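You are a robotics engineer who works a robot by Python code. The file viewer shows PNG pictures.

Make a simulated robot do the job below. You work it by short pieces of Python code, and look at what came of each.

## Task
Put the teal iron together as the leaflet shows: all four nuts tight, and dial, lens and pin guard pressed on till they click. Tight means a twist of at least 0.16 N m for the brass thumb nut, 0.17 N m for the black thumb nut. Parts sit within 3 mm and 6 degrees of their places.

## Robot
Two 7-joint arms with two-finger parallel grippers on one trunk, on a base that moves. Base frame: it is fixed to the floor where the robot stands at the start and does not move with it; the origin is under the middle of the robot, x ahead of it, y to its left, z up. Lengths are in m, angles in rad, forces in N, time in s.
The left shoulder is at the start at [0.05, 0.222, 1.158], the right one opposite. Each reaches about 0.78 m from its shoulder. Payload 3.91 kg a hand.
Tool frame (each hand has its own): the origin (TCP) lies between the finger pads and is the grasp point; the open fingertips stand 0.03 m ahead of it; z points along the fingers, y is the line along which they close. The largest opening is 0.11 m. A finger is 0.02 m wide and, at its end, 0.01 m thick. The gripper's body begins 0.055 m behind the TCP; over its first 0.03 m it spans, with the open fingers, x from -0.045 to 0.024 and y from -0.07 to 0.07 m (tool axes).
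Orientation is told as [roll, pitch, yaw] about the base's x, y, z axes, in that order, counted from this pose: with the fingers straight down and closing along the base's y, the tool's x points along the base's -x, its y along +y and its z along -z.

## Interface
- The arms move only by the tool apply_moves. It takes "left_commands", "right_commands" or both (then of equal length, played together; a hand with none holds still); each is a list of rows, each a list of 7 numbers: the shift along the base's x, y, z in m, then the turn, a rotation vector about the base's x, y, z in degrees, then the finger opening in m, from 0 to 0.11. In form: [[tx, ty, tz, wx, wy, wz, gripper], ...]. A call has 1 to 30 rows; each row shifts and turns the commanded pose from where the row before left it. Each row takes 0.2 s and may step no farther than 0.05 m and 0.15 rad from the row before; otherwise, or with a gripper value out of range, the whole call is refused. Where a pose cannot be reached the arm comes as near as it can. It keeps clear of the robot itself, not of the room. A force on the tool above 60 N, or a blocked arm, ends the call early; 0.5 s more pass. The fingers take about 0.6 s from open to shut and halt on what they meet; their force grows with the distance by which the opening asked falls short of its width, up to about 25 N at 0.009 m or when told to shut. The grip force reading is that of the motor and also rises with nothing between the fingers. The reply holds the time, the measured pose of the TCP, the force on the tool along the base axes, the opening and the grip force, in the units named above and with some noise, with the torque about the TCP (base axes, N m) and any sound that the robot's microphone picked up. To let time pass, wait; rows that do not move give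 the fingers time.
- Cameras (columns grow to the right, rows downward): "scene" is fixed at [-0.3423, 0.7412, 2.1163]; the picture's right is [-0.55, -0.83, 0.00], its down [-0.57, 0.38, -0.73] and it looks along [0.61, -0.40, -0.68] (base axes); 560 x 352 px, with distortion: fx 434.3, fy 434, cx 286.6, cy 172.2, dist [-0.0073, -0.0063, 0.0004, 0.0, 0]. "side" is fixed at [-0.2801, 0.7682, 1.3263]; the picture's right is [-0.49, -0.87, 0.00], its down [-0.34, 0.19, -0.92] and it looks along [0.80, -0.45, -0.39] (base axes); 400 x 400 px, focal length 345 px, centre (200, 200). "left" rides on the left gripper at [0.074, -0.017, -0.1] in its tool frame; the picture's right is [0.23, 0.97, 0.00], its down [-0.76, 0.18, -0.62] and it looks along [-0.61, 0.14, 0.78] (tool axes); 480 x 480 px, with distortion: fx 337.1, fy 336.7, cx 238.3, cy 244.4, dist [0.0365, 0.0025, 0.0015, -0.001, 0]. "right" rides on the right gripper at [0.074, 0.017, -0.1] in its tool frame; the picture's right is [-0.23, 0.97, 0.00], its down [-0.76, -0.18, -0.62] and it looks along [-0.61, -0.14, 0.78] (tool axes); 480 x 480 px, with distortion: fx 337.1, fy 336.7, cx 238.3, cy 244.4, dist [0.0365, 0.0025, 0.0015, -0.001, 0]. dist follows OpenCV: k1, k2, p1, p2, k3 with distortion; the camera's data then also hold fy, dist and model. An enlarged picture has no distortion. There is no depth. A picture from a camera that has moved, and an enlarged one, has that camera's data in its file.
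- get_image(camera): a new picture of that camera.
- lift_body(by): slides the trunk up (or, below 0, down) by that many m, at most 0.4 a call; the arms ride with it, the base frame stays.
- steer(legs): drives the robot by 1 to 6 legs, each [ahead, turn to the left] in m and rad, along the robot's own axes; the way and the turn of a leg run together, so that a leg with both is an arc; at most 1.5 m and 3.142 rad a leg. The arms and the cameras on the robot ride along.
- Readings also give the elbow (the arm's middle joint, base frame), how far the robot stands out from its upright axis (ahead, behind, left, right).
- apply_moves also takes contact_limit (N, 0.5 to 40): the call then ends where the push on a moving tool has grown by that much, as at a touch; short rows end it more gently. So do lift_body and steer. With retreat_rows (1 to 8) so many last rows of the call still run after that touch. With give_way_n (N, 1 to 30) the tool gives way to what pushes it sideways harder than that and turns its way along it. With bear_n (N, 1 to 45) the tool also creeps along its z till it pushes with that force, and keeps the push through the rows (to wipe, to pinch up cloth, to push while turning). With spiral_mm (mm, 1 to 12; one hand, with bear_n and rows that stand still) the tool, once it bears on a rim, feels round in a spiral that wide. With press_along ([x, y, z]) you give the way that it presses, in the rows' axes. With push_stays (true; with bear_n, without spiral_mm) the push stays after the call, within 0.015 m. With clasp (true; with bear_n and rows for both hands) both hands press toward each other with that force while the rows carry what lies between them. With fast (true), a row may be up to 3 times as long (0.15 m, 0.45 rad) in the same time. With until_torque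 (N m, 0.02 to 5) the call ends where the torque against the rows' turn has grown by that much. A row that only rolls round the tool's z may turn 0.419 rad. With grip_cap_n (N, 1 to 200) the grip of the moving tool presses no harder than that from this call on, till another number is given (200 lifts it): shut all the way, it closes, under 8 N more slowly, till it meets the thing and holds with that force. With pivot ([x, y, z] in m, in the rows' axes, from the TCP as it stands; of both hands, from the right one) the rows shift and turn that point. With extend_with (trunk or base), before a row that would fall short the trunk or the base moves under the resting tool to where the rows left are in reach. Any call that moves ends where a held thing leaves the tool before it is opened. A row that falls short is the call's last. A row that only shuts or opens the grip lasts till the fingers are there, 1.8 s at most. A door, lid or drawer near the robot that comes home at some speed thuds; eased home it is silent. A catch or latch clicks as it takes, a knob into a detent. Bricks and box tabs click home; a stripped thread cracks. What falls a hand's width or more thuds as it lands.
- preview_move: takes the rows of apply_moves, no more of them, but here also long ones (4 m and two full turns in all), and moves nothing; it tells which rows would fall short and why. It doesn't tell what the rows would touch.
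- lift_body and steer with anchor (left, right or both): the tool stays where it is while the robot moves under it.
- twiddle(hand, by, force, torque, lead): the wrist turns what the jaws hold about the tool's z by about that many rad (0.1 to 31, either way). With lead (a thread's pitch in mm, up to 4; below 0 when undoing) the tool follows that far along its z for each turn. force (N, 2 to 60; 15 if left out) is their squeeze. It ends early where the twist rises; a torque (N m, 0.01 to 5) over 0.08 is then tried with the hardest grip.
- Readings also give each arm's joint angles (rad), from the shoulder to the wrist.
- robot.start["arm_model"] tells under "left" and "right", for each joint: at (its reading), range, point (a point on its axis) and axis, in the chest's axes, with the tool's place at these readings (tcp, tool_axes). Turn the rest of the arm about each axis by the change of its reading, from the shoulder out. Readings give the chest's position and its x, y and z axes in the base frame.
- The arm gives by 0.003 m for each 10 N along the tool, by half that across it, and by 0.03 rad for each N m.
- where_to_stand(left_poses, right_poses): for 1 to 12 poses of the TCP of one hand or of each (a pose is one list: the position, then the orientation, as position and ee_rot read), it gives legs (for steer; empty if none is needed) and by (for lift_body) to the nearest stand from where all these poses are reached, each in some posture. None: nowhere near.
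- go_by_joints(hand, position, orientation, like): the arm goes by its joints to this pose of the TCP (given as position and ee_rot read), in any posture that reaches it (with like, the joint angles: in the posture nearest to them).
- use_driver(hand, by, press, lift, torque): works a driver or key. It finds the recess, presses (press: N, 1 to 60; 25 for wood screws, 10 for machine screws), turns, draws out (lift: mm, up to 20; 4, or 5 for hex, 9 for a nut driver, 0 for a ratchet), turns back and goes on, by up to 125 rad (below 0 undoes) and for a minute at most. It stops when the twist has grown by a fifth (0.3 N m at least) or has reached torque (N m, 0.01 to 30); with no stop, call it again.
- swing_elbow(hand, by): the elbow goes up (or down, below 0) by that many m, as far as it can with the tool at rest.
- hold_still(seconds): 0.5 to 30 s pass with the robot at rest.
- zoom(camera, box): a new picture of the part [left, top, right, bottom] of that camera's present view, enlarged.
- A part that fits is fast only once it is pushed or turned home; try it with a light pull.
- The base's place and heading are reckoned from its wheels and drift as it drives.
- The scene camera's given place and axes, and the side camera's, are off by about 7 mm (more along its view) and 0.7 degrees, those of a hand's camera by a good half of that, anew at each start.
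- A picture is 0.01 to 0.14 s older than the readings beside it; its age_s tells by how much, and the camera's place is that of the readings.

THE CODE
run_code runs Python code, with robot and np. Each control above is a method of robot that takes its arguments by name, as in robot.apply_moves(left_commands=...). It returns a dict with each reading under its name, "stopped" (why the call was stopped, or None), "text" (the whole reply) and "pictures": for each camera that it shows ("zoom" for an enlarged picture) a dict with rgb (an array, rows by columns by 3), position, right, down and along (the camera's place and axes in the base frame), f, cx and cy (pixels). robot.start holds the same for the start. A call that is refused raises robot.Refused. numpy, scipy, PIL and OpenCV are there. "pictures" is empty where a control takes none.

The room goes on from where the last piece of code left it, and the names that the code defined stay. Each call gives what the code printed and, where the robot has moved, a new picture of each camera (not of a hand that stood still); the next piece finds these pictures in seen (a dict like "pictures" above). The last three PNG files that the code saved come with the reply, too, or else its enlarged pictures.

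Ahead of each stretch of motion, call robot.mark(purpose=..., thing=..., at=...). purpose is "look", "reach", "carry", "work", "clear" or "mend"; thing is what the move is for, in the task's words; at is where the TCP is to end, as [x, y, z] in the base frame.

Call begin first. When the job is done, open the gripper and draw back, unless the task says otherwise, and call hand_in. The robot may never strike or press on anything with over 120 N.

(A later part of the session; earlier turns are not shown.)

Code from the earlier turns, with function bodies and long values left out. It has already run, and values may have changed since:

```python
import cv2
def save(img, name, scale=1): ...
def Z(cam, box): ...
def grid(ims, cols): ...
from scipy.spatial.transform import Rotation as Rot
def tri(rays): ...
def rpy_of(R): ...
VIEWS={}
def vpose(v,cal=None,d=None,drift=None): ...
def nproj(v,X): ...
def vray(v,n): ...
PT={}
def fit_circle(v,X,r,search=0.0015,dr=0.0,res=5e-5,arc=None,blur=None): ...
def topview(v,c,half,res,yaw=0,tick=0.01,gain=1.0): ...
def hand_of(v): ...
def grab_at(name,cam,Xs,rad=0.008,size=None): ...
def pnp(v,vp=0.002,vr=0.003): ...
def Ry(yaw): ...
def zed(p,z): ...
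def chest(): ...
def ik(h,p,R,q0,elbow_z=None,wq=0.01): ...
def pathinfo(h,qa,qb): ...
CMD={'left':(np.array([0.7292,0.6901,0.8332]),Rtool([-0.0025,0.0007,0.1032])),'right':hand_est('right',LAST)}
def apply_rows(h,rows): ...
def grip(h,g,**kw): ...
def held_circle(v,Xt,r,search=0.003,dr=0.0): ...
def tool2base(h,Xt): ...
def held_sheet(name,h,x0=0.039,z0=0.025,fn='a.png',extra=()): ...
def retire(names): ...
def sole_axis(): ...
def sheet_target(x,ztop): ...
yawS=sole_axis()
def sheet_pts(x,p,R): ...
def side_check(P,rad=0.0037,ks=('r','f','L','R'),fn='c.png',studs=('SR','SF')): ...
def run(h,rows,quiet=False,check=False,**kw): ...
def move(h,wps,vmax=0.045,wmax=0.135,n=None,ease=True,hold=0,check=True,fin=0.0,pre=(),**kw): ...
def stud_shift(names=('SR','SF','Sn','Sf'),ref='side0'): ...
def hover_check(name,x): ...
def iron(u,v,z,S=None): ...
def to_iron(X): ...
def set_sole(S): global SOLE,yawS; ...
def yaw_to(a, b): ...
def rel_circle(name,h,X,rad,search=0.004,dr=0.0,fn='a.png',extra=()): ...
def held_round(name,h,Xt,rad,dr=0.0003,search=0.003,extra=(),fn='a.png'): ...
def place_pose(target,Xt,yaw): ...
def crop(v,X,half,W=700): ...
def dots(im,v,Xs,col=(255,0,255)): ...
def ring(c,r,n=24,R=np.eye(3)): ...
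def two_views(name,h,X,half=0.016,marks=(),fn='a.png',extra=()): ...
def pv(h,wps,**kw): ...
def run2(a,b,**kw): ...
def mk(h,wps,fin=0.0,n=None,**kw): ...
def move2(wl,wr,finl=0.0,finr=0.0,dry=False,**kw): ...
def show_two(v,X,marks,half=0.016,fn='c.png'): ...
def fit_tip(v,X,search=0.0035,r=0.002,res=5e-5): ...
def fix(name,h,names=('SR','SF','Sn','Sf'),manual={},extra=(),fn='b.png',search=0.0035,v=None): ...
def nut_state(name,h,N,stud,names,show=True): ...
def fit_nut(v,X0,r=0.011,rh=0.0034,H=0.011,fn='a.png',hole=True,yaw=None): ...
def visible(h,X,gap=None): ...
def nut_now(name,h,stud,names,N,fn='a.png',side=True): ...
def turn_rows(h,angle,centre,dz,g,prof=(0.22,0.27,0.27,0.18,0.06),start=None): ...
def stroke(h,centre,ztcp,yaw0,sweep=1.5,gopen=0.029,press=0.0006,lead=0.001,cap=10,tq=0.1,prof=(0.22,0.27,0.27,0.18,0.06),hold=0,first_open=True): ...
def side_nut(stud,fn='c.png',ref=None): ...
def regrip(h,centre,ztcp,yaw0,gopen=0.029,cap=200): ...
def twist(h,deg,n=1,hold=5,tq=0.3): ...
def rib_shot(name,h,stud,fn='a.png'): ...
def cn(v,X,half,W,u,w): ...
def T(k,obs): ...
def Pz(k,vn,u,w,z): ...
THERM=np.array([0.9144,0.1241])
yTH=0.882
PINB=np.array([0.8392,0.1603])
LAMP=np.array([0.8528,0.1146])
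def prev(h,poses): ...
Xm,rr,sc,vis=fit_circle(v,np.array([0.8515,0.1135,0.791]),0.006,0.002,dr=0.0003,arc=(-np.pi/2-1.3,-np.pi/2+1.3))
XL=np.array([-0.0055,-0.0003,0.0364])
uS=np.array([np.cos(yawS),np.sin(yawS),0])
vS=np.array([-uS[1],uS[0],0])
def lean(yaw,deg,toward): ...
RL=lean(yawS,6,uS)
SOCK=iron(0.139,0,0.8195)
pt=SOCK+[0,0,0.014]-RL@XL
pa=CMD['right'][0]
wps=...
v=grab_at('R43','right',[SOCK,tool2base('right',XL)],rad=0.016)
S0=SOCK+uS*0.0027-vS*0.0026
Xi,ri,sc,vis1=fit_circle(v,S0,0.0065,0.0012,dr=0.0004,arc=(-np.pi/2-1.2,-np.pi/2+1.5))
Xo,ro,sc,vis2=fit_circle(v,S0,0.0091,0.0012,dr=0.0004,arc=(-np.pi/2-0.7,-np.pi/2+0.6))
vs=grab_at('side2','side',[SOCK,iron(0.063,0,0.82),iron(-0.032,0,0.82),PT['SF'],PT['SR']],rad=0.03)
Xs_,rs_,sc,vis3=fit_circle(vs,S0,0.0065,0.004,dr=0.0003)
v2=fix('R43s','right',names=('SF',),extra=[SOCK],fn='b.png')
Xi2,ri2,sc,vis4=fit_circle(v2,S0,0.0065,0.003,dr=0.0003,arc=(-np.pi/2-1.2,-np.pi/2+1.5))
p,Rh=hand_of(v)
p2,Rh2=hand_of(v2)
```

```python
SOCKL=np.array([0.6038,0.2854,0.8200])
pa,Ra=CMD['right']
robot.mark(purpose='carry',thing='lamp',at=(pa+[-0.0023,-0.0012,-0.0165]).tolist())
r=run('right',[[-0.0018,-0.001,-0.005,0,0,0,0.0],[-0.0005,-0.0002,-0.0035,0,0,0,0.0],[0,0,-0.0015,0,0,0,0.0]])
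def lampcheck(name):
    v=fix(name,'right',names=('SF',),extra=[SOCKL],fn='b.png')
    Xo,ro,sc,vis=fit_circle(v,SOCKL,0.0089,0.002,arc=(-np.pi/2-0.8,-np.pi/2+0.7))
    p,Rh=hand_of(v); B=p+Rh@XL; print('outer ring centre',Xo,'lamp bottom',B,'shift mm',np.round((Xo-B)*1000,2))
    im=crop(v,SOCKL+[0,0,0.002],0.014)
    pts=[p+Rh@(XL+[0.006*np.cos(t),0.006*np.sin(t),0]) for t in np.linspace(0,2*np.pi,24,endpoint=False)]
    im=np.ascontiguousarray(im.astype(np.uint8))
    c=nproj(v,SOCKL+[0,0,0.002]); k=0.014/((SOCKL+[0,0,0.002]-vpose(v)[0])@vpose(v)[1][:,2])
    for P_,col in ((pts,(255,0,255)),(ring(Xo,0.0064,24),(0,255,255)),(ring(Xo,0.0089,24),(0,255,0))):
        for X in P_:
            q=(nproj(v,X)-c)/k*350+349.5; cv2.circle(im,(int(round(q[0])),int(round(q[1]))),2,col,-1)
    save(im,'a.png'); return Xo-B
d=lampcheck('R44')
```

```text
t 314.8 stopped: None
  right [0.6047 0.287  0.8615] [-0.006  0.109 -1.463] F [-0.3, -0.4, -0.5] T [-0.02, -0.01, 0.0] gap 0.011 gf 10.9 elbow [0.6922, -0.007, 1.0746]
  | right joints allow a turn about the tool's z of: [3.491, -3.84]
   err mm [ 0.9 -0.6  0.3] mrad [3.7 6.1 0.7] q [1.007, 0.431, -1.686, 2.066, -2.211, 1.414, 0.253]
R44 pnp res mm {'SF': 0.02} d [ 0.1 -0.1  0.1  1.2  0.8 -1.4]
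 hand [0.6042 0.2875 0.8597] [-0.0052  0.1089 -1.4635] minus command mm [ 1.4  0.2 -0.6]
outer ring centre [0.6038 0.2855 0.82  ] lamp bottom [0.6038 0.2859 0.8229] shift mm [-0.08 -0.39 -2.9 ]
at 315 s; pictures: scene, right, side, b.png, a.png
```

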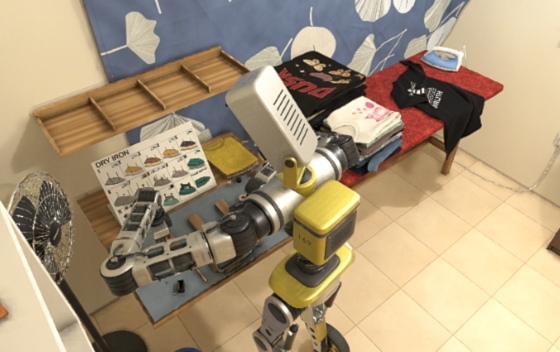

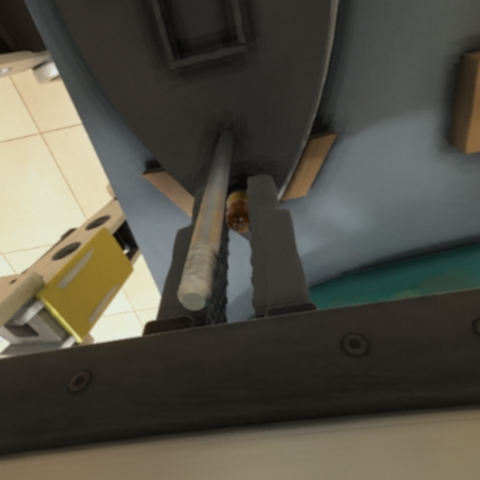

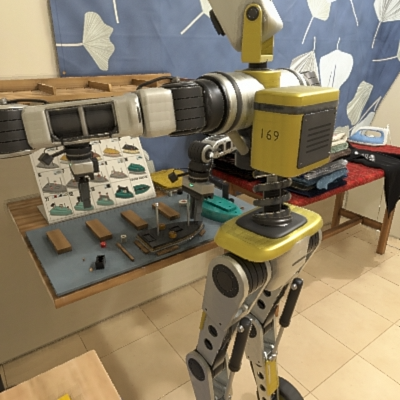

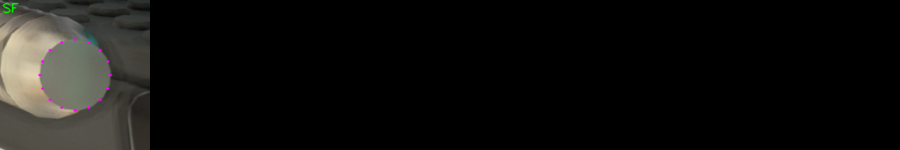

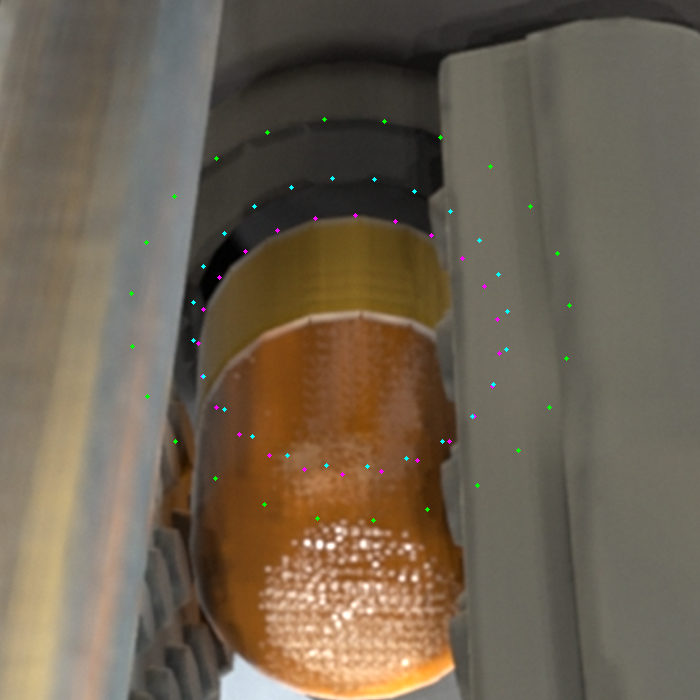

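```python
r=run('right',[[0,-0.0001,-0.0025,0,0,0,0.0],[0,0,-0.0025,0,0,0,0.0],[0,0,-0.002,0,0,0,0.0]],contact_limit=3)
d=lampcheck('R45')
```

```text
t 316.0 stopped: stopped in row 3 (right hand): the force on the tool changed by as much as was asked; the commanded pose now lies on the row's line, as far along as the tool got
  right [0.6031 0.287  0.8559] [-0.006  0.107 -1.463] F [0.9, 0.0, 0.5] T [0.0, -0.02, 0.0] gap 0.011 gf 11.0 elbow [0.6885, -0.0094, 1.0734]
  | right joints allow a turn about the tool's z of: [3.491, -3.84]
  | stopped in row 3 (right hand): the force on the tool changed by as much as was asked; the commanded pose now lies on the row's line, as far along as the tool got
   err mm [-0.1 -1.1  0. ] mrad [ 2.1  6.3 -0.3] q [0.998, 0.433, -1.693, 2.058, -2.222, 1.405, 0.251]
R45 pnp res mm {'SF': 0.02} d [ 0.1 -0.1  0.1  1.3  0.6 -1.2]
 hand [0.6036 0.2865 0.8545] [-0.0051  0.1079 -1.4642] minus command mm [ 0.9 -0.7 -0.7]
outer ring centre [0.6037 0.2853 0.82  ] lamp bottom [0.6033 0.2849 0.8177] shift mm [0.37 0.39 2.33]
at 316 s; pictures: scene, right, side, b.png, a.png
```

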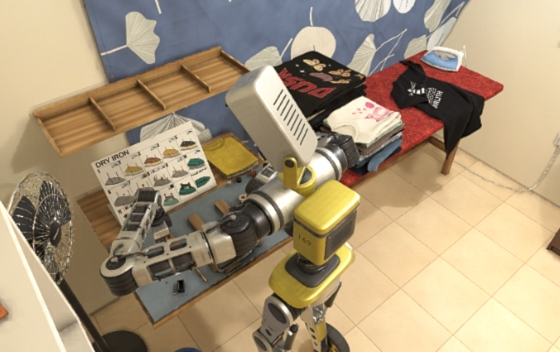

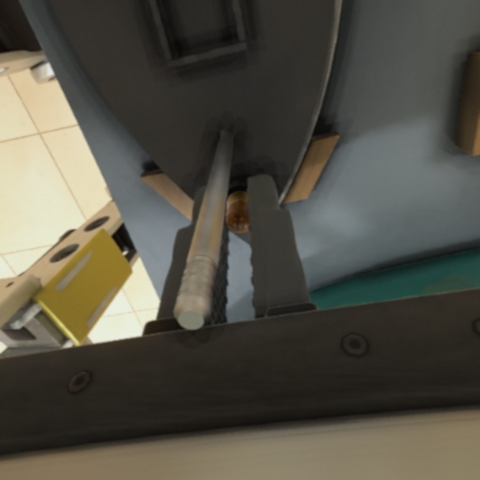

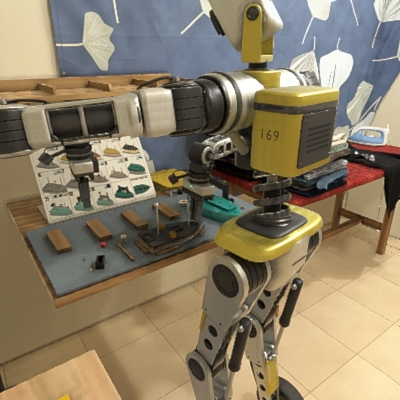

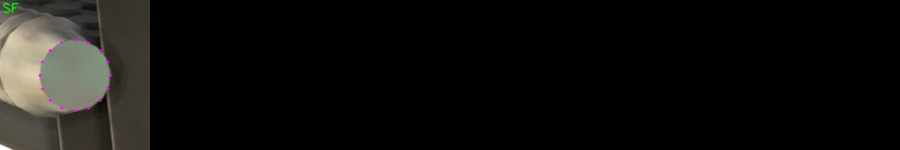

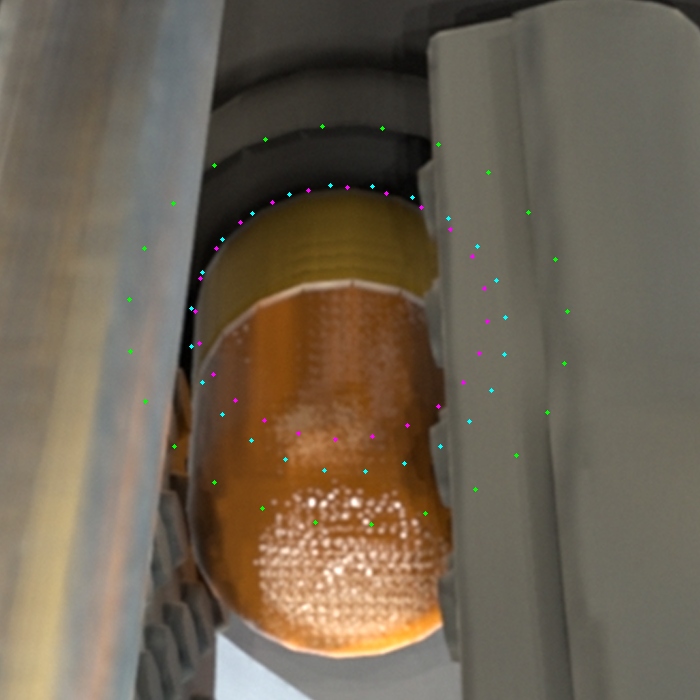

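```python
robot.mark(purpose='clear',thing='lamp',at=CMD['right'][0].tolist())
r=grip('right',0.03)
v=fix('R46','right',names=('SF',),extra=[SOCKL+[0,0,0.005]],fn='b.png')
def draw(v,X,half,sets,W=700):
    im=np.ascontiguousarray(crop(v,X,half,W).astype(np.uint8)); p,R=vpose(v)
    c=nproj(v,X); k=half/((np.array(X)-p)@R[:,2])
    for P_,col in zip(sets,[(255,0,255),(0,255,255),(0,255,0),(255,255,0),(255,80,80),(80,160,255)]):
        for Y in P_:
            q=(nproj(v,Y)-c)/k*W/2+W/2-.5; cv2.circle(im,(int(round(q[0]*8)),int(round(q[1]*8))),14,col,-1,cv2.LINE_AA,3)
    return im
save(draw(v,SOCKL+[0,0,0.004],0.016,[ring(zed(SOCKL,0.8148+0.008),0.006,24),ring(SOCKL,0.0064,24),ring(SOCKL,0.0089,24)]),'a.png')
v0=VIEWS['R41']; save(draw(v0,[0.8515,0.1135,0.80],0.016,[ring([0.8515,0.1135,0.791+0.008],0.006,24),ring([0.8515,0.1135,0.791],0.006,24)]),'b.png')
save(Z('side',[165,190,231,256])['rgb'],'c.png',2.2)
```

```text
t 316.5 stopped: None
  right [0.6031 0.2871 0.8559] [-0.004  0.109 -1.463] F [0.2, 0.7, 0.1] T [-0.02, 0.0, -0.02] gap 0.0299 gf 0.1 elbow [0.6885, -0.0094, 1.0734]
  | right joints allow a turn about the tool's z of: [3.491, -3.84]
   err mm [ 0.2 -0.9  0.2] mrad [ 3.5  4.5 -0.4] q [1.0, 0.433, -1.693, 2.058, -2.222, 1.405, 0.251]
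R46 pnp res mm {'SF': 0.02} d [ 0.1 -0.1  0.1  1.1  0.6 -1.3]
 hand [0.6037 0.2866 0.8545] [-0.0038  0.1088 -1.464 ] minus command mm [ 0.9 -0.6 -0.7]
at 317 s; pictures: scene, right, side, a.png, b.png, c.png
```

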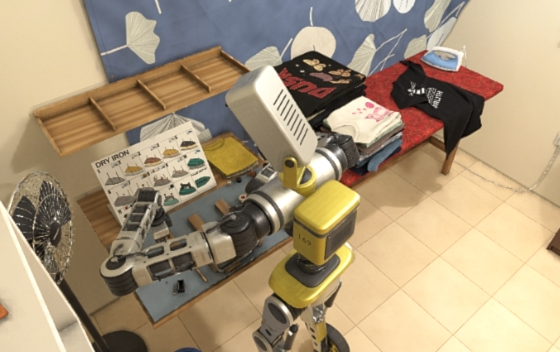

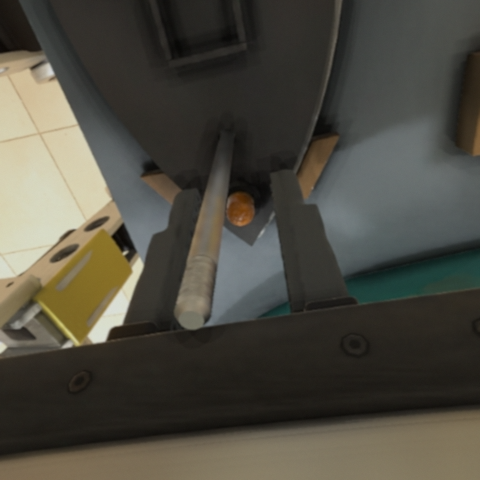

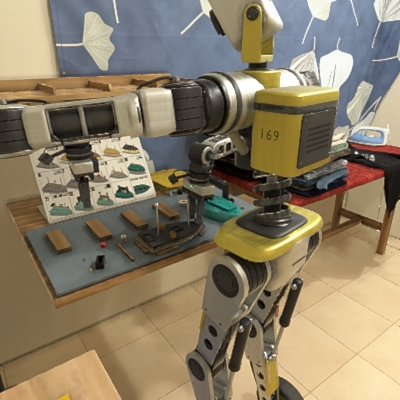

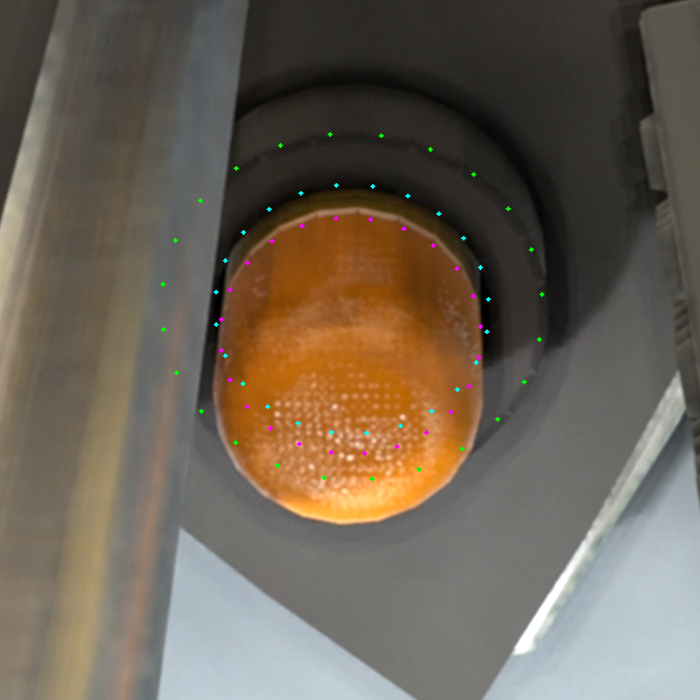

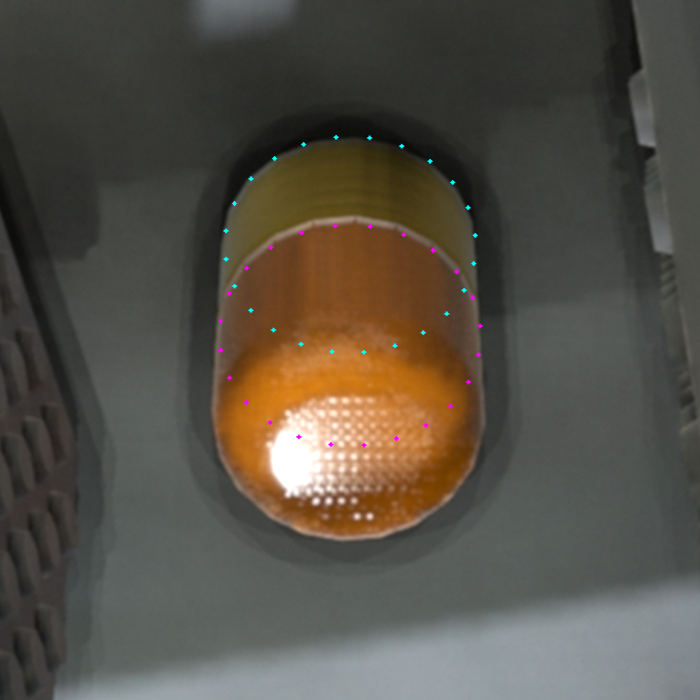

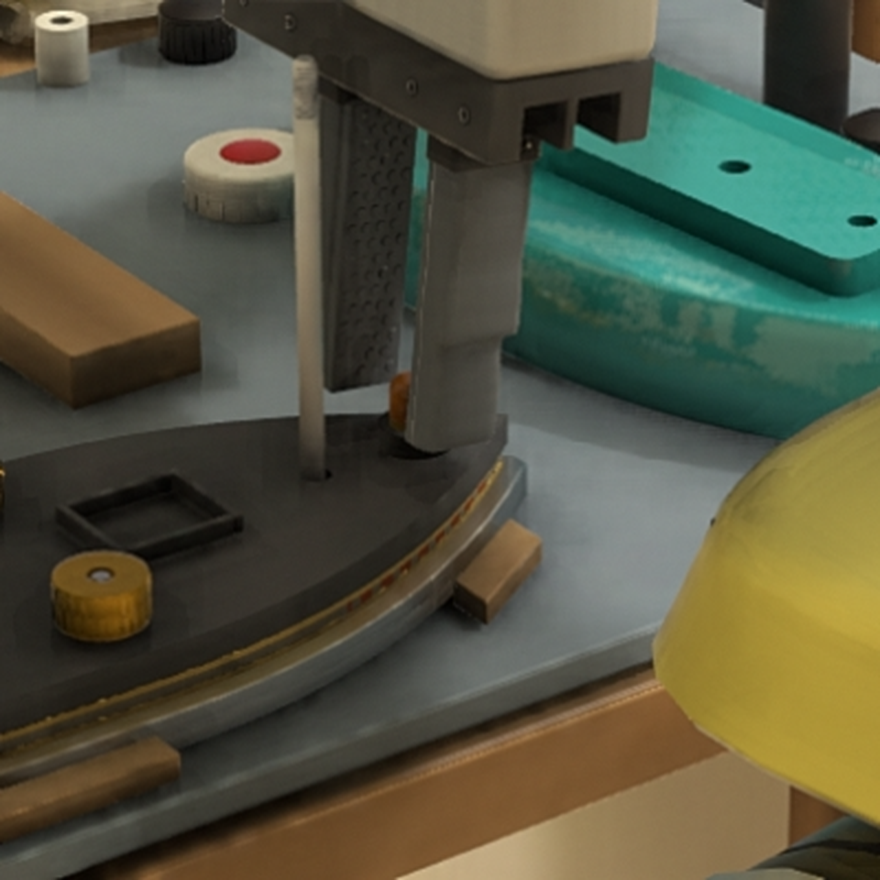

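```python
v=fix('R47','right',names=('SF',),extra=[iron(0.075,0.012,0.82),iron(0.075,-0.012,0.82),iron(0.06,0.012,0.82),iron(0.06,-0.012,0.82)],fn='b.png')
a=topview(v,iron(0.063,0,0.820),0.024,8e-5,yaw=yawS,tick=0.002,gain=2.5)
b=topview(VIEWS['side2'],iron(0.063,0,0.820),0.024,8e-5,yaw=yawS,tick=0.002,gain=2.5)
c=topview(VIEWS['side2'],iron(-0.032,0,0.820),0.024,8e-5,yaw=yawS,tick=0.002,gain=2.5)
save(grid([a,b,c],3),'a.png')
a=topview(VIEWS['R40'],np.array([0.93,0.14,0.791]),0.07,2e-4,yaw=0,tick=0.01,gain=1.3)
b=topview(VIEWS['R41b'],np.array([0.93,0.14,0.791]),0.07,2e-4,yaw=0,tick=0.01,gain=1.3)
save(grid([a,b],2),'b.png')
```

```text
R47 pnp res mm {'SF': 0.02} d [ 0.1 -0.1  0.1  1.1  0.6 -1.3]
 hand [0.6037 0.2866 0.8545] [-0.0038  0.1088 -1.464 ] minus command mm [ 0.9 -0.6 -0.7]
at 317 s; pictures: a.png, b.png
```

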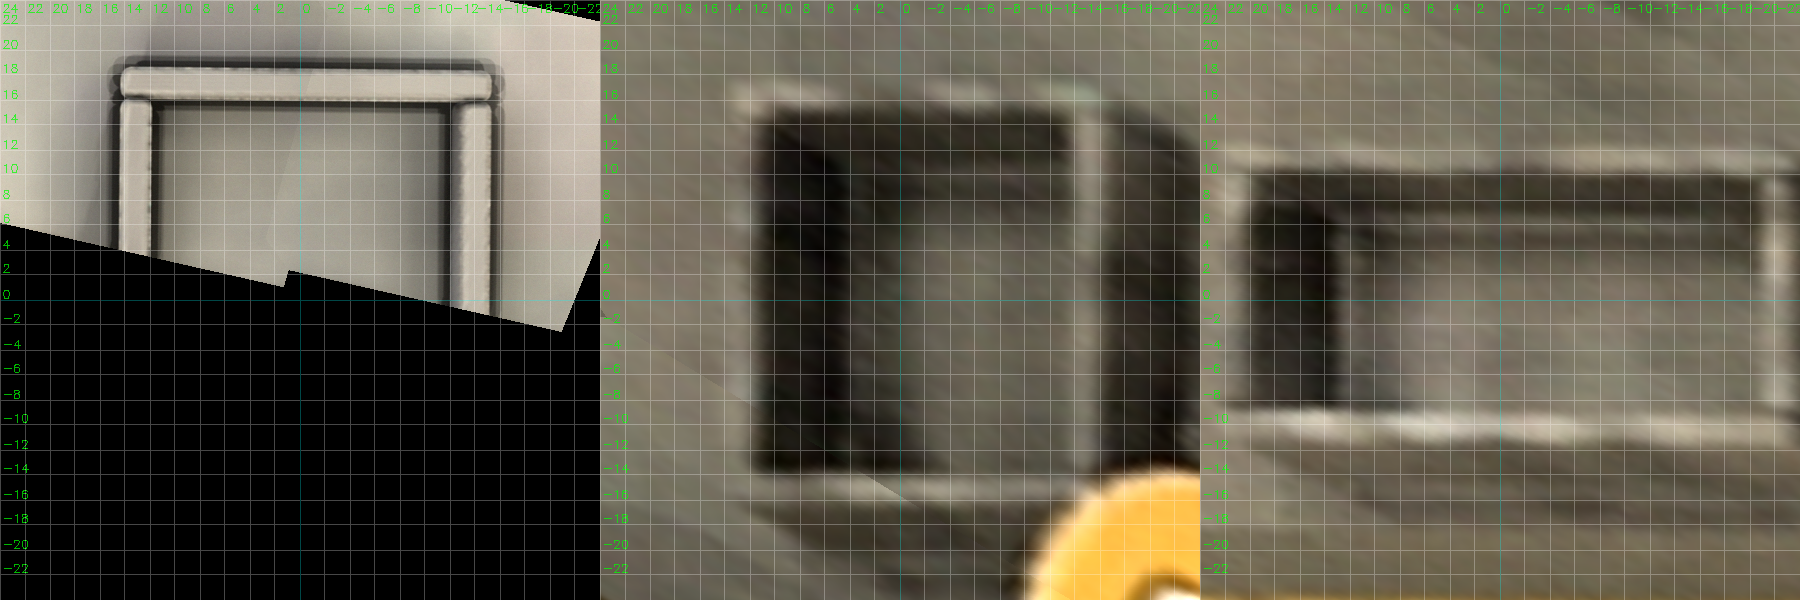

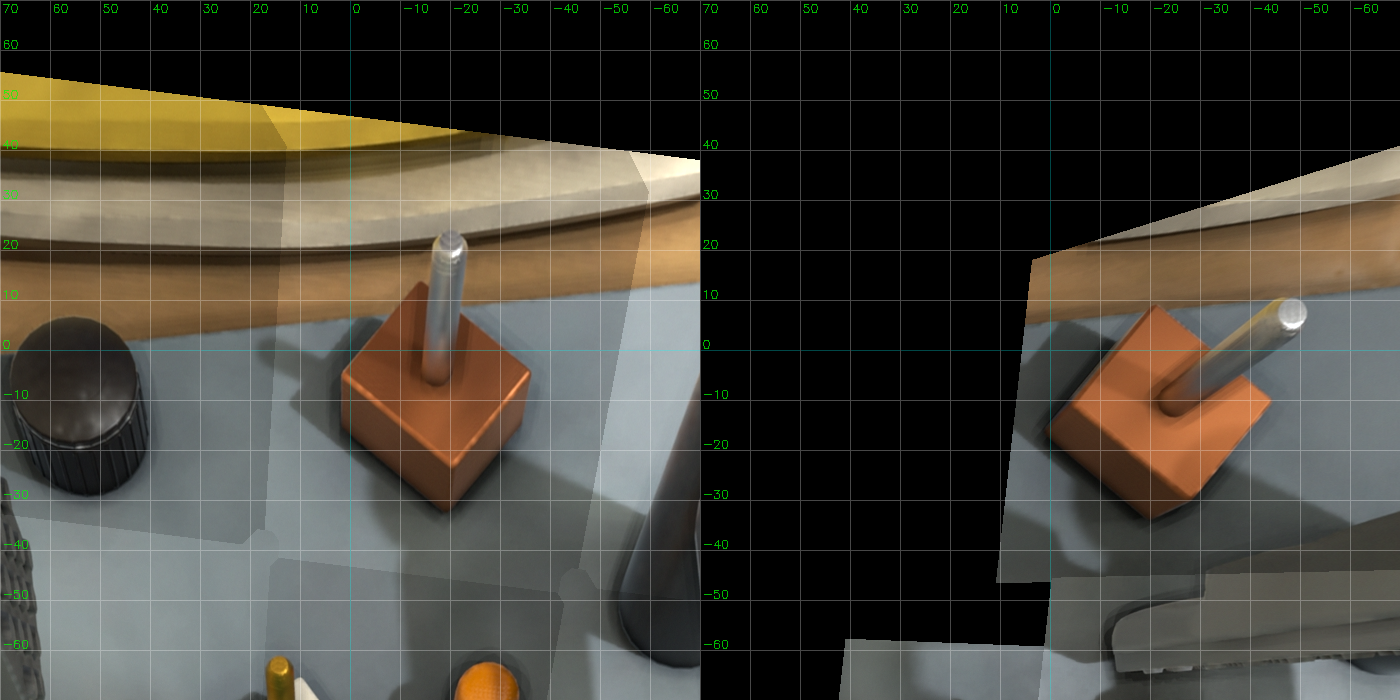

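```python
XT=np.array([-0.007,0,0.038]); yg=yTH-np.pi
pg,Rg=place_pose([*THERM,0.791],XT,yg); print(pg)
pa,Ra=CMD['right']
wps=[(pa+[0.0005,-0.004,0.03],None,0.03),(np.array([0.66,0.255,0.91]),Ry(yawS-0.12),0.032),(np.array([0.88,0.146,0.905]),Ry(yg+0.08),0.034),(zed(pg,0.872),Rg,0.035),(pg,Rg,0.035)]
robot.mark(purpose='reach',thing='thermostat',at=pg.tolist())
r=move('right',wps,fin=0.016)
v=grab_at('R48','right',[np.array([*THERM,0.80])],rad=0.026)
p,Rh=hand_of(v); print(p,rpy_of(Rh), 'block in tool',(np.array([*THERM,0.791])-p)@Rh)
save(topview(v,np.array([*THERM,0.805]),0.024,6e-5,yaw=yg,tick=0.002,gain=1.5),'a.png')
save(Z('side',[165,190,231,256])['rgb'],'c.png',2.2)
```

```text
[0.9188 0.1295 0.829 ]
t 319.7 stopped: None
  right [0.9203 0.1304 0.8302] [ 0.     0.002 -2.26 ] F [-0.2, -0.7, 0.0] T [-0.02, -0.01, 0.01] gap 0.0342 gf 0.1 elbow [0.7028, -0.0369, 1.1096]
  | right joints allow a turn about the tool's z of: [3.142, -2.793]
   err mm [1.3 0.5 0.9] mrad [ 1.9 -1.1 -0.9] q [1.101, 0.545, -1.419, 1.009, -1.862, 1.276, -0.157]
[0.9196 0.1299 0.8299] [-0.0007  0.0013 -2.2601] block in tool [-0.0079 -0.0003  0.0389]
at 320 s; pictures: scene, right, side, a.png, c.png
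```

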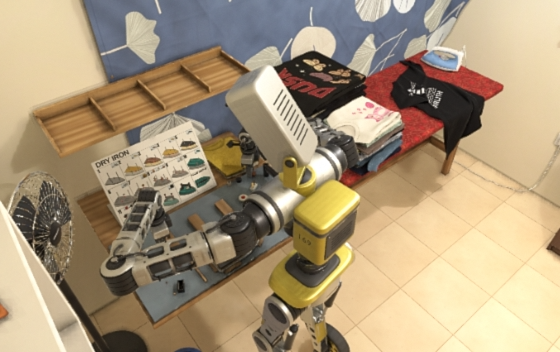

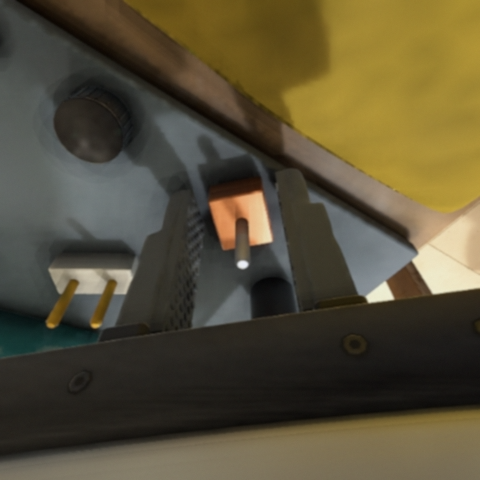

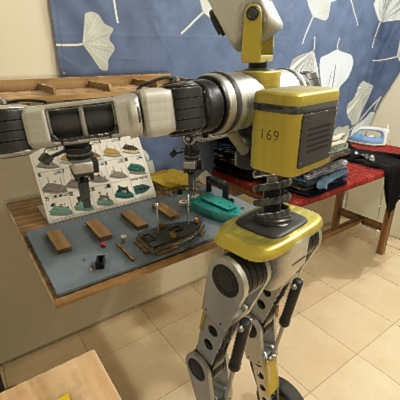

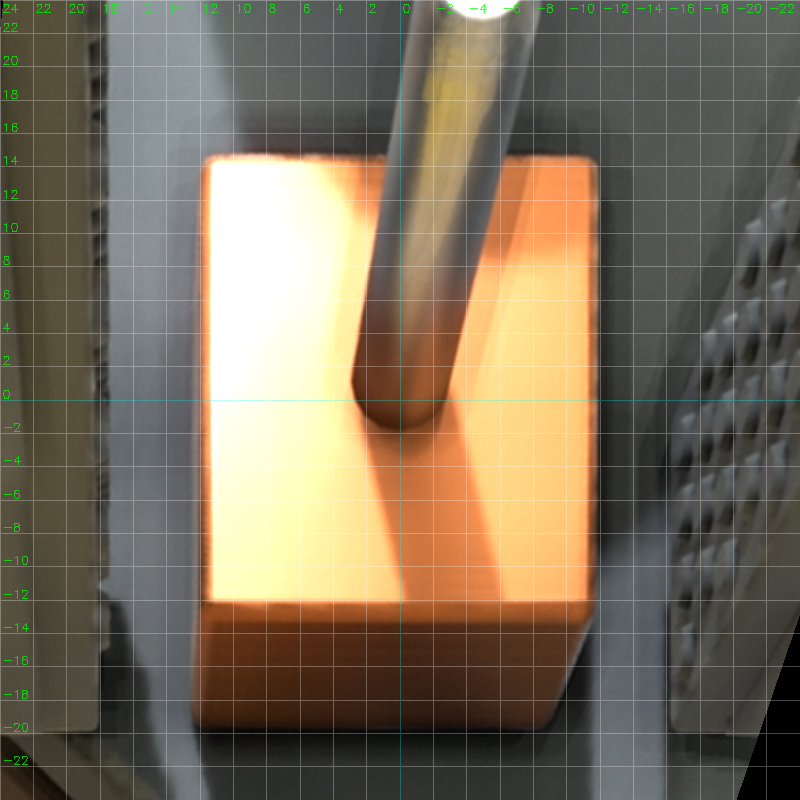

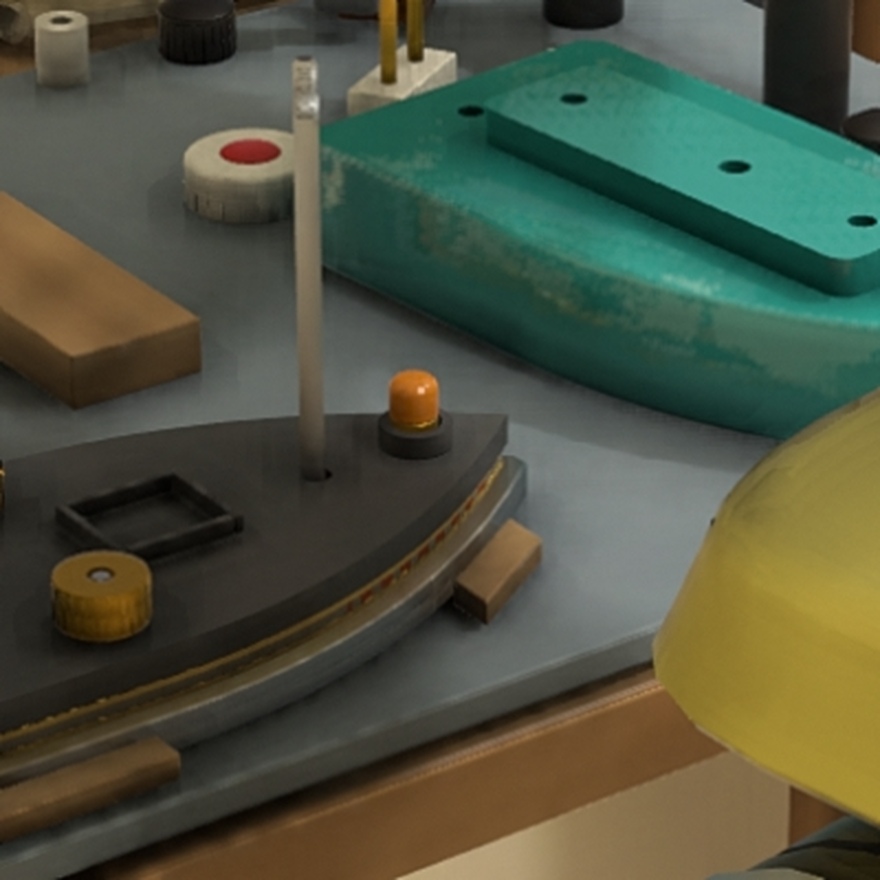

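```python
r=run('right',[[-0.001,-0.0012,-0.0013,0,0,0,0.029],[0,0,0,0,0,0,0.0]],grip_cap_n=15)
v=grab_at('R49','right',[np.array([*THERM,0.80])],rad=0.022)
p,Rh=hand_of(v); print(p,rpy_of(Rh), 'block in tool',(np.array([*THERM,0.791])-p)@Rh)
save(topview(v,np.array([*THERM,0.805]),0.024,6e-5,yaw=yg,tick=0.002,gain=1.2),'a.png')
save(topview(v,np.array([*THERM,0.791]),0.024,6e-5,yaw=yg,tick=0.002,gain=1.5),'b.png')
```

```text
t 320.6 stopped: None
  right [0.9188 0.1284 0.8284] [ 0.     0.002 -2.26 ] F [0.2, 0.8, -0.7] T [-0.01, 0.01, 0.0] gap 0.0232 gf 12.8 elbow [0.7008, -0.0386, 1.1078]
  | right joints allow a turn about the tool's z of: [3.142, -2.793]
   err mm [ 0.6 -0.4  0.2] mrad [ 1.3 -1.1 -0.3] q [1.096, 0.553, -1.421, 1.019, -1.864, 1.272, -0.155]
[0.9181 0.1277 0.8284] [-0.      0.0015 -2.2599] block in tool [-0.0052 -0.0006  0.0374]
at 321 s; pictures: scene, right, side, a.png, b.png
```

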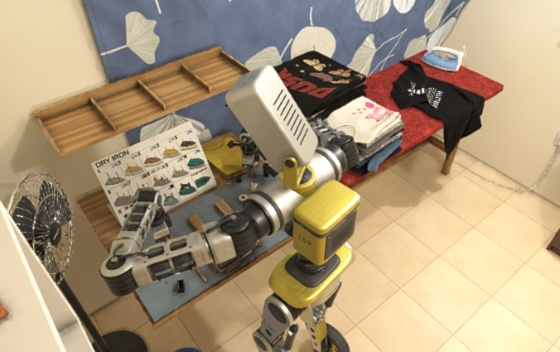

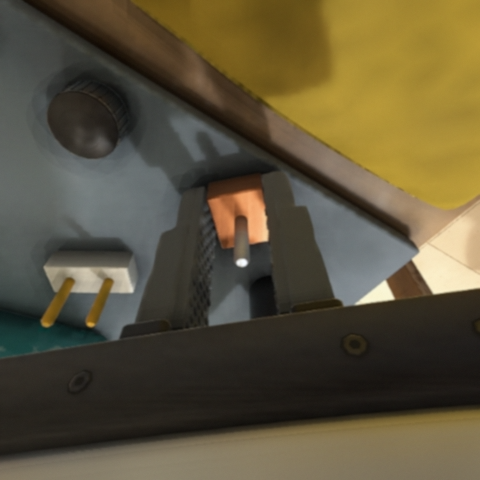

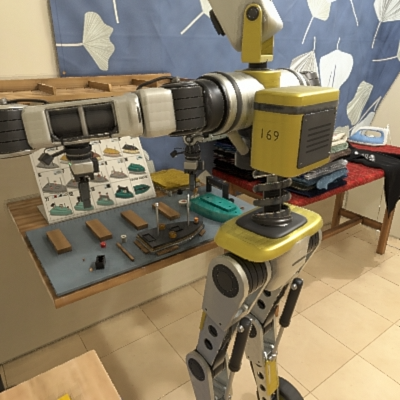

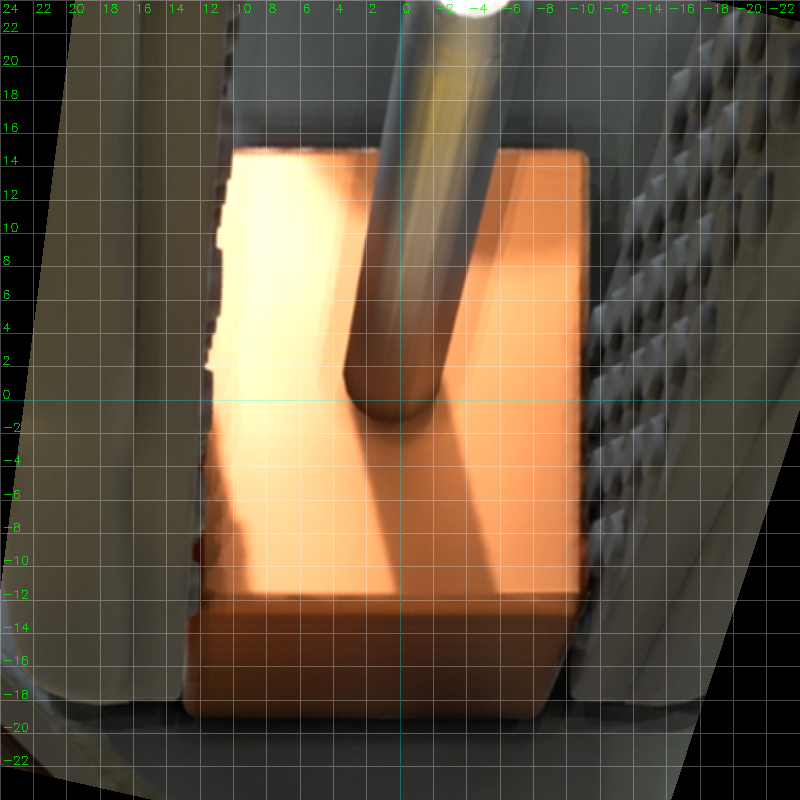

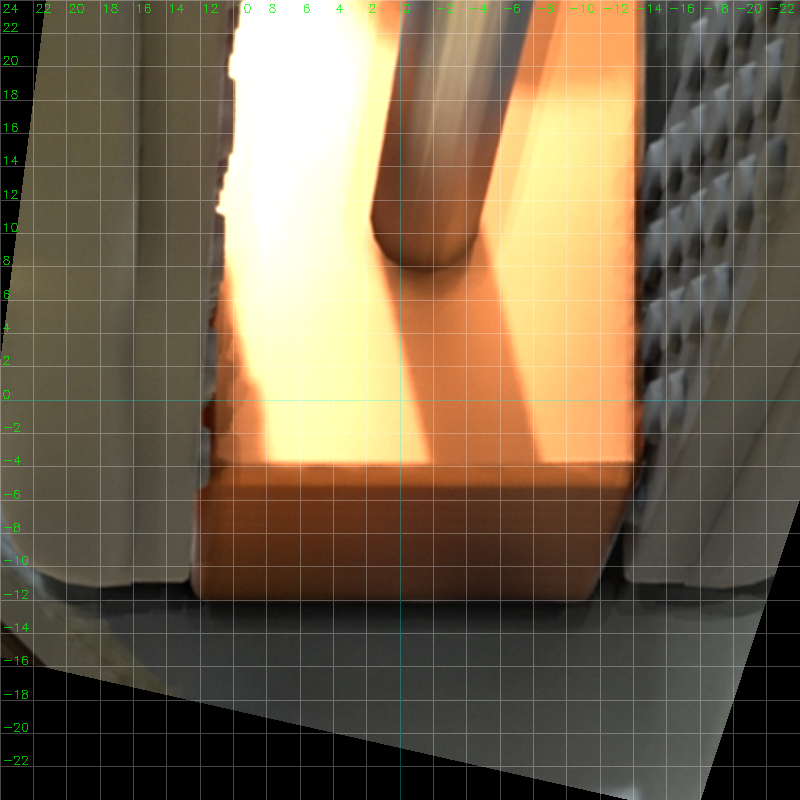

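```python
XT=np.array([-0.0064,0.0,0.0374]); yPL=yawS-0.01
SOCKT=iron(0.0645,-0.0005,0.820)
pt,Rt=place_pose(SOCKT+[0,0,0.009],XT,yPL)
pa=CMD['right'][0]
wps=[(pa+[-0.003,0.002,0.05],None,0.0),(np.array([0.87,0.185,0.905]),Ry(yg+0.2),0.0),(np.array([0.70,0.36,0.905]),Ry(yPL-0.05),0.0),(zed(pt,0.897)+[0.004,0,0],Rt,0.0),(pt,Rt,0.0)]
robot.mark(purpose='carry',thing='thermostat',at=pt.tolist())
r=move('right',wps,fin=0.016)
def rect(c,yaw,a,b,n=6):
    u=np.array([np.cos(yaw),np.sin(yaw),0]); w=np.array([-u[1],u[0],0]); P=[]
    for t in np.linspace(-1,1,n,endpoint=False):
        P+= [c+u*a/2*t+w*b/2, c-u*a/2*t-w*b/2, c+u*a/2-w*b/2*t, c-u*a/2+w*b/2*t]
    return P
v=fix('R50','right',names=('SR','Sn','Sf'),extra=[SOCKT+uS*a*0.015+vS*b*0.013 for a in (-1,1) for b in (-1,1)],fn='b.png')
p,Rh=hand_of(v); B=p+Rh@XT; print('block bottom',B,'iron',to_iron(B),'shift mm',np.round((SOCKT-B)*1000,2))
save(topview(v,SOCKT,0.024,6e-5,yaw=yPL,tick=0.002,gain=2.0),'a.png')
save(Z('side',[145,185,211,251])['rgb'],'c.png',2.2)
```

```text
t 324.2 stopped: None
  right [0.5973 0.3679 0.8661] [ 0.001  0.003 -1.479] F [0.3, 0.0, -0.3] T [-0.03, 0.02, -0.01] gap 0.0232 gf 13.6 elbow [0.6932, 0.0925, 1.0792]
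  | right joints allow a turn about the tool's z of: [3.316, -3.491]
   err mm [ 1.   0.2 -0.8] mrad [ 3.1 -0.9 -4.5] q [1.066, 0.087, -1.688, 1.765, -2.098, 1.52, 0.304]
R50 pnp res mm {'SR': 0.02, 'Sn': 0.21, 'Sf': 0.12} d [ 0.6 -0.6 -1.3  1.5  1.8  0.2]
 hand [0.5982 0.3693 0.8662] [ 0.0026  0.0043 -1.479 ] minus command mm [ 2.4  2.1 -0.2]
block bottom [0.5989 0.3631 0.8288] iron [0.0625 0.0022 0.8288] shift mm [-2.46 -2.23 -8.79]
at 324 s; pictures: scene, right, side, b.png, a.png, c.png
```

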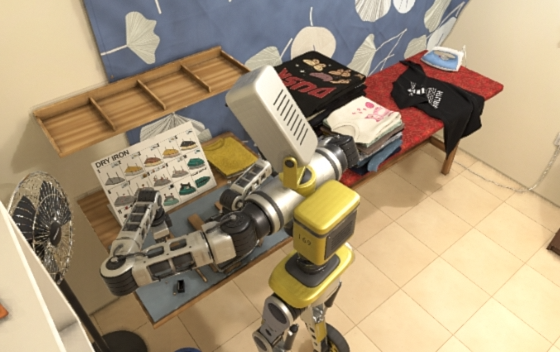

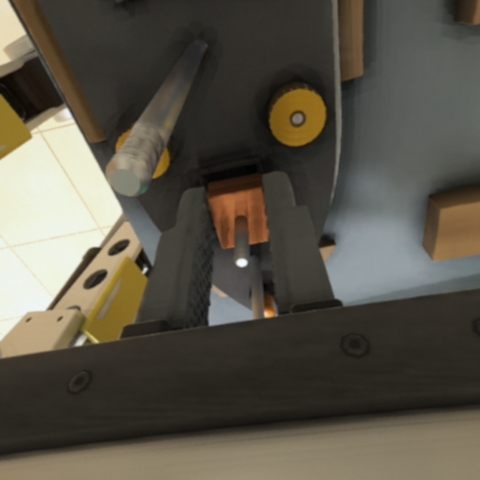

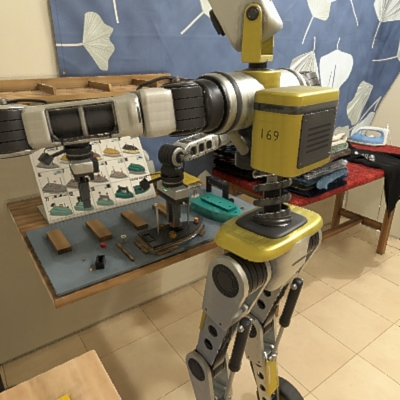

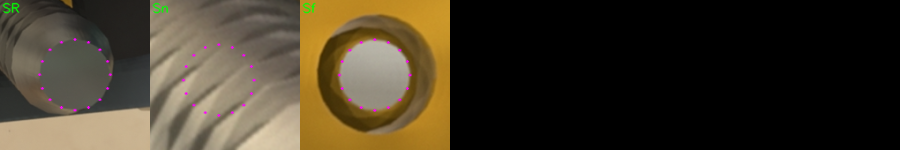

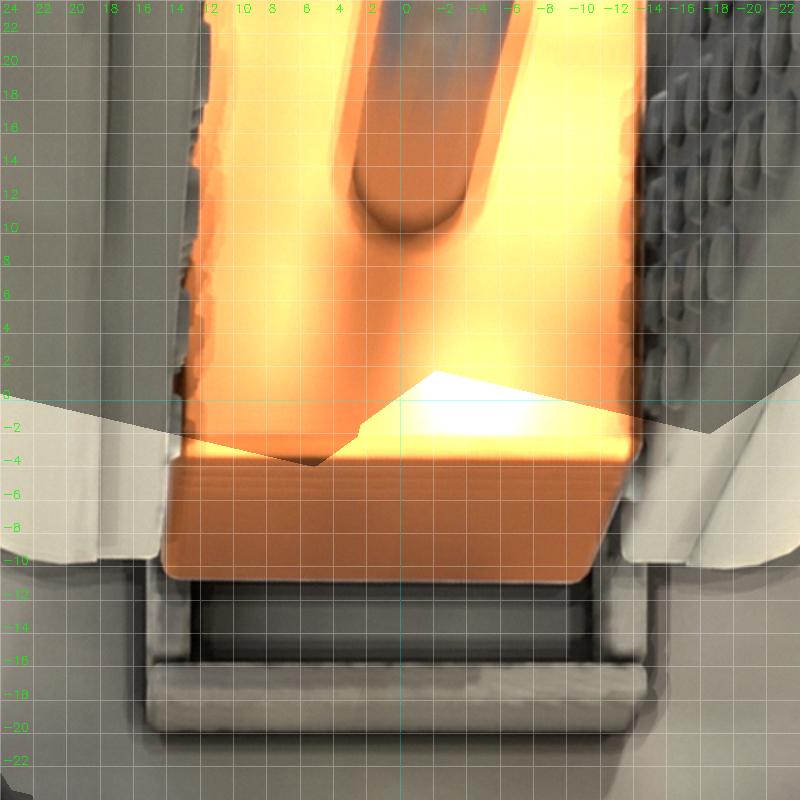

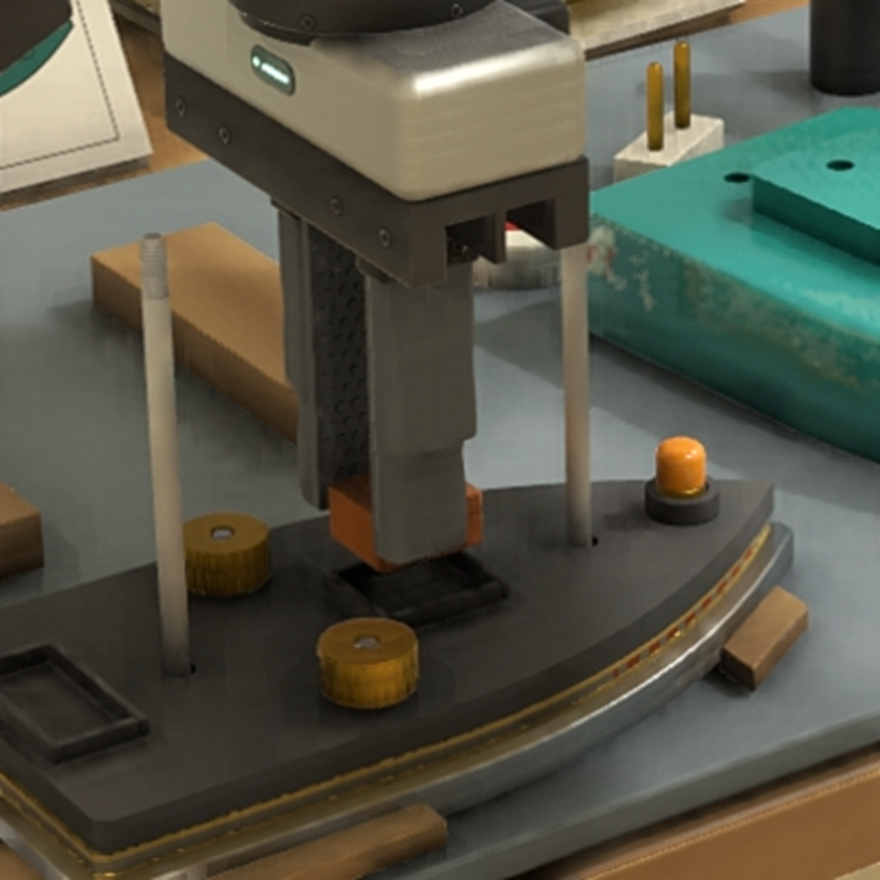

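```python
v=fix('R50b','right',names=('SR','Sf'),extra=[SOCKT+uS*a*0.015+vS*b*0.013 for a in (-1,) for b in (-1,1)],fn='b.png')
p,Rh=hand_of(v); B=p+Rh@XT; print('block bottom rel socket guess (u,v,z) mm',np.round(np.array([(B-SOCKT)@uS,(B-SOCKT)@vS,(B-SOCKT)[2]])*1000,2))
a=topview(v,SOCKT-uS*0.014,0.018,4.5e-5,yaw=yPL,tick=0.001,gain=2.0)[200:600]
b=topview(v,zed(SOCKT-uS*0.014,B[2]),0.018,4.5e-5,yaw=yPL,tick=0.001,gain=2.0)[200:600]
save(np.vstack([a,b]),'a.png',1.5)
```

```text
R50b pnp res mm {'SR': 0.03, 'Sf': 0.04} d [-0.2 -0.6  0.   1.4  1.7  0.1]
 hand [0.5983 0.3692 0.8662] [ 0.0026  0.0035 -1.4777] minus command mm [ 2.5  1.9 -0.2]
block bottom rel socket guess (u,v,z) mm [-1.8   2.73  8.76]
at 324 s; pictures: b.png, a.png
```

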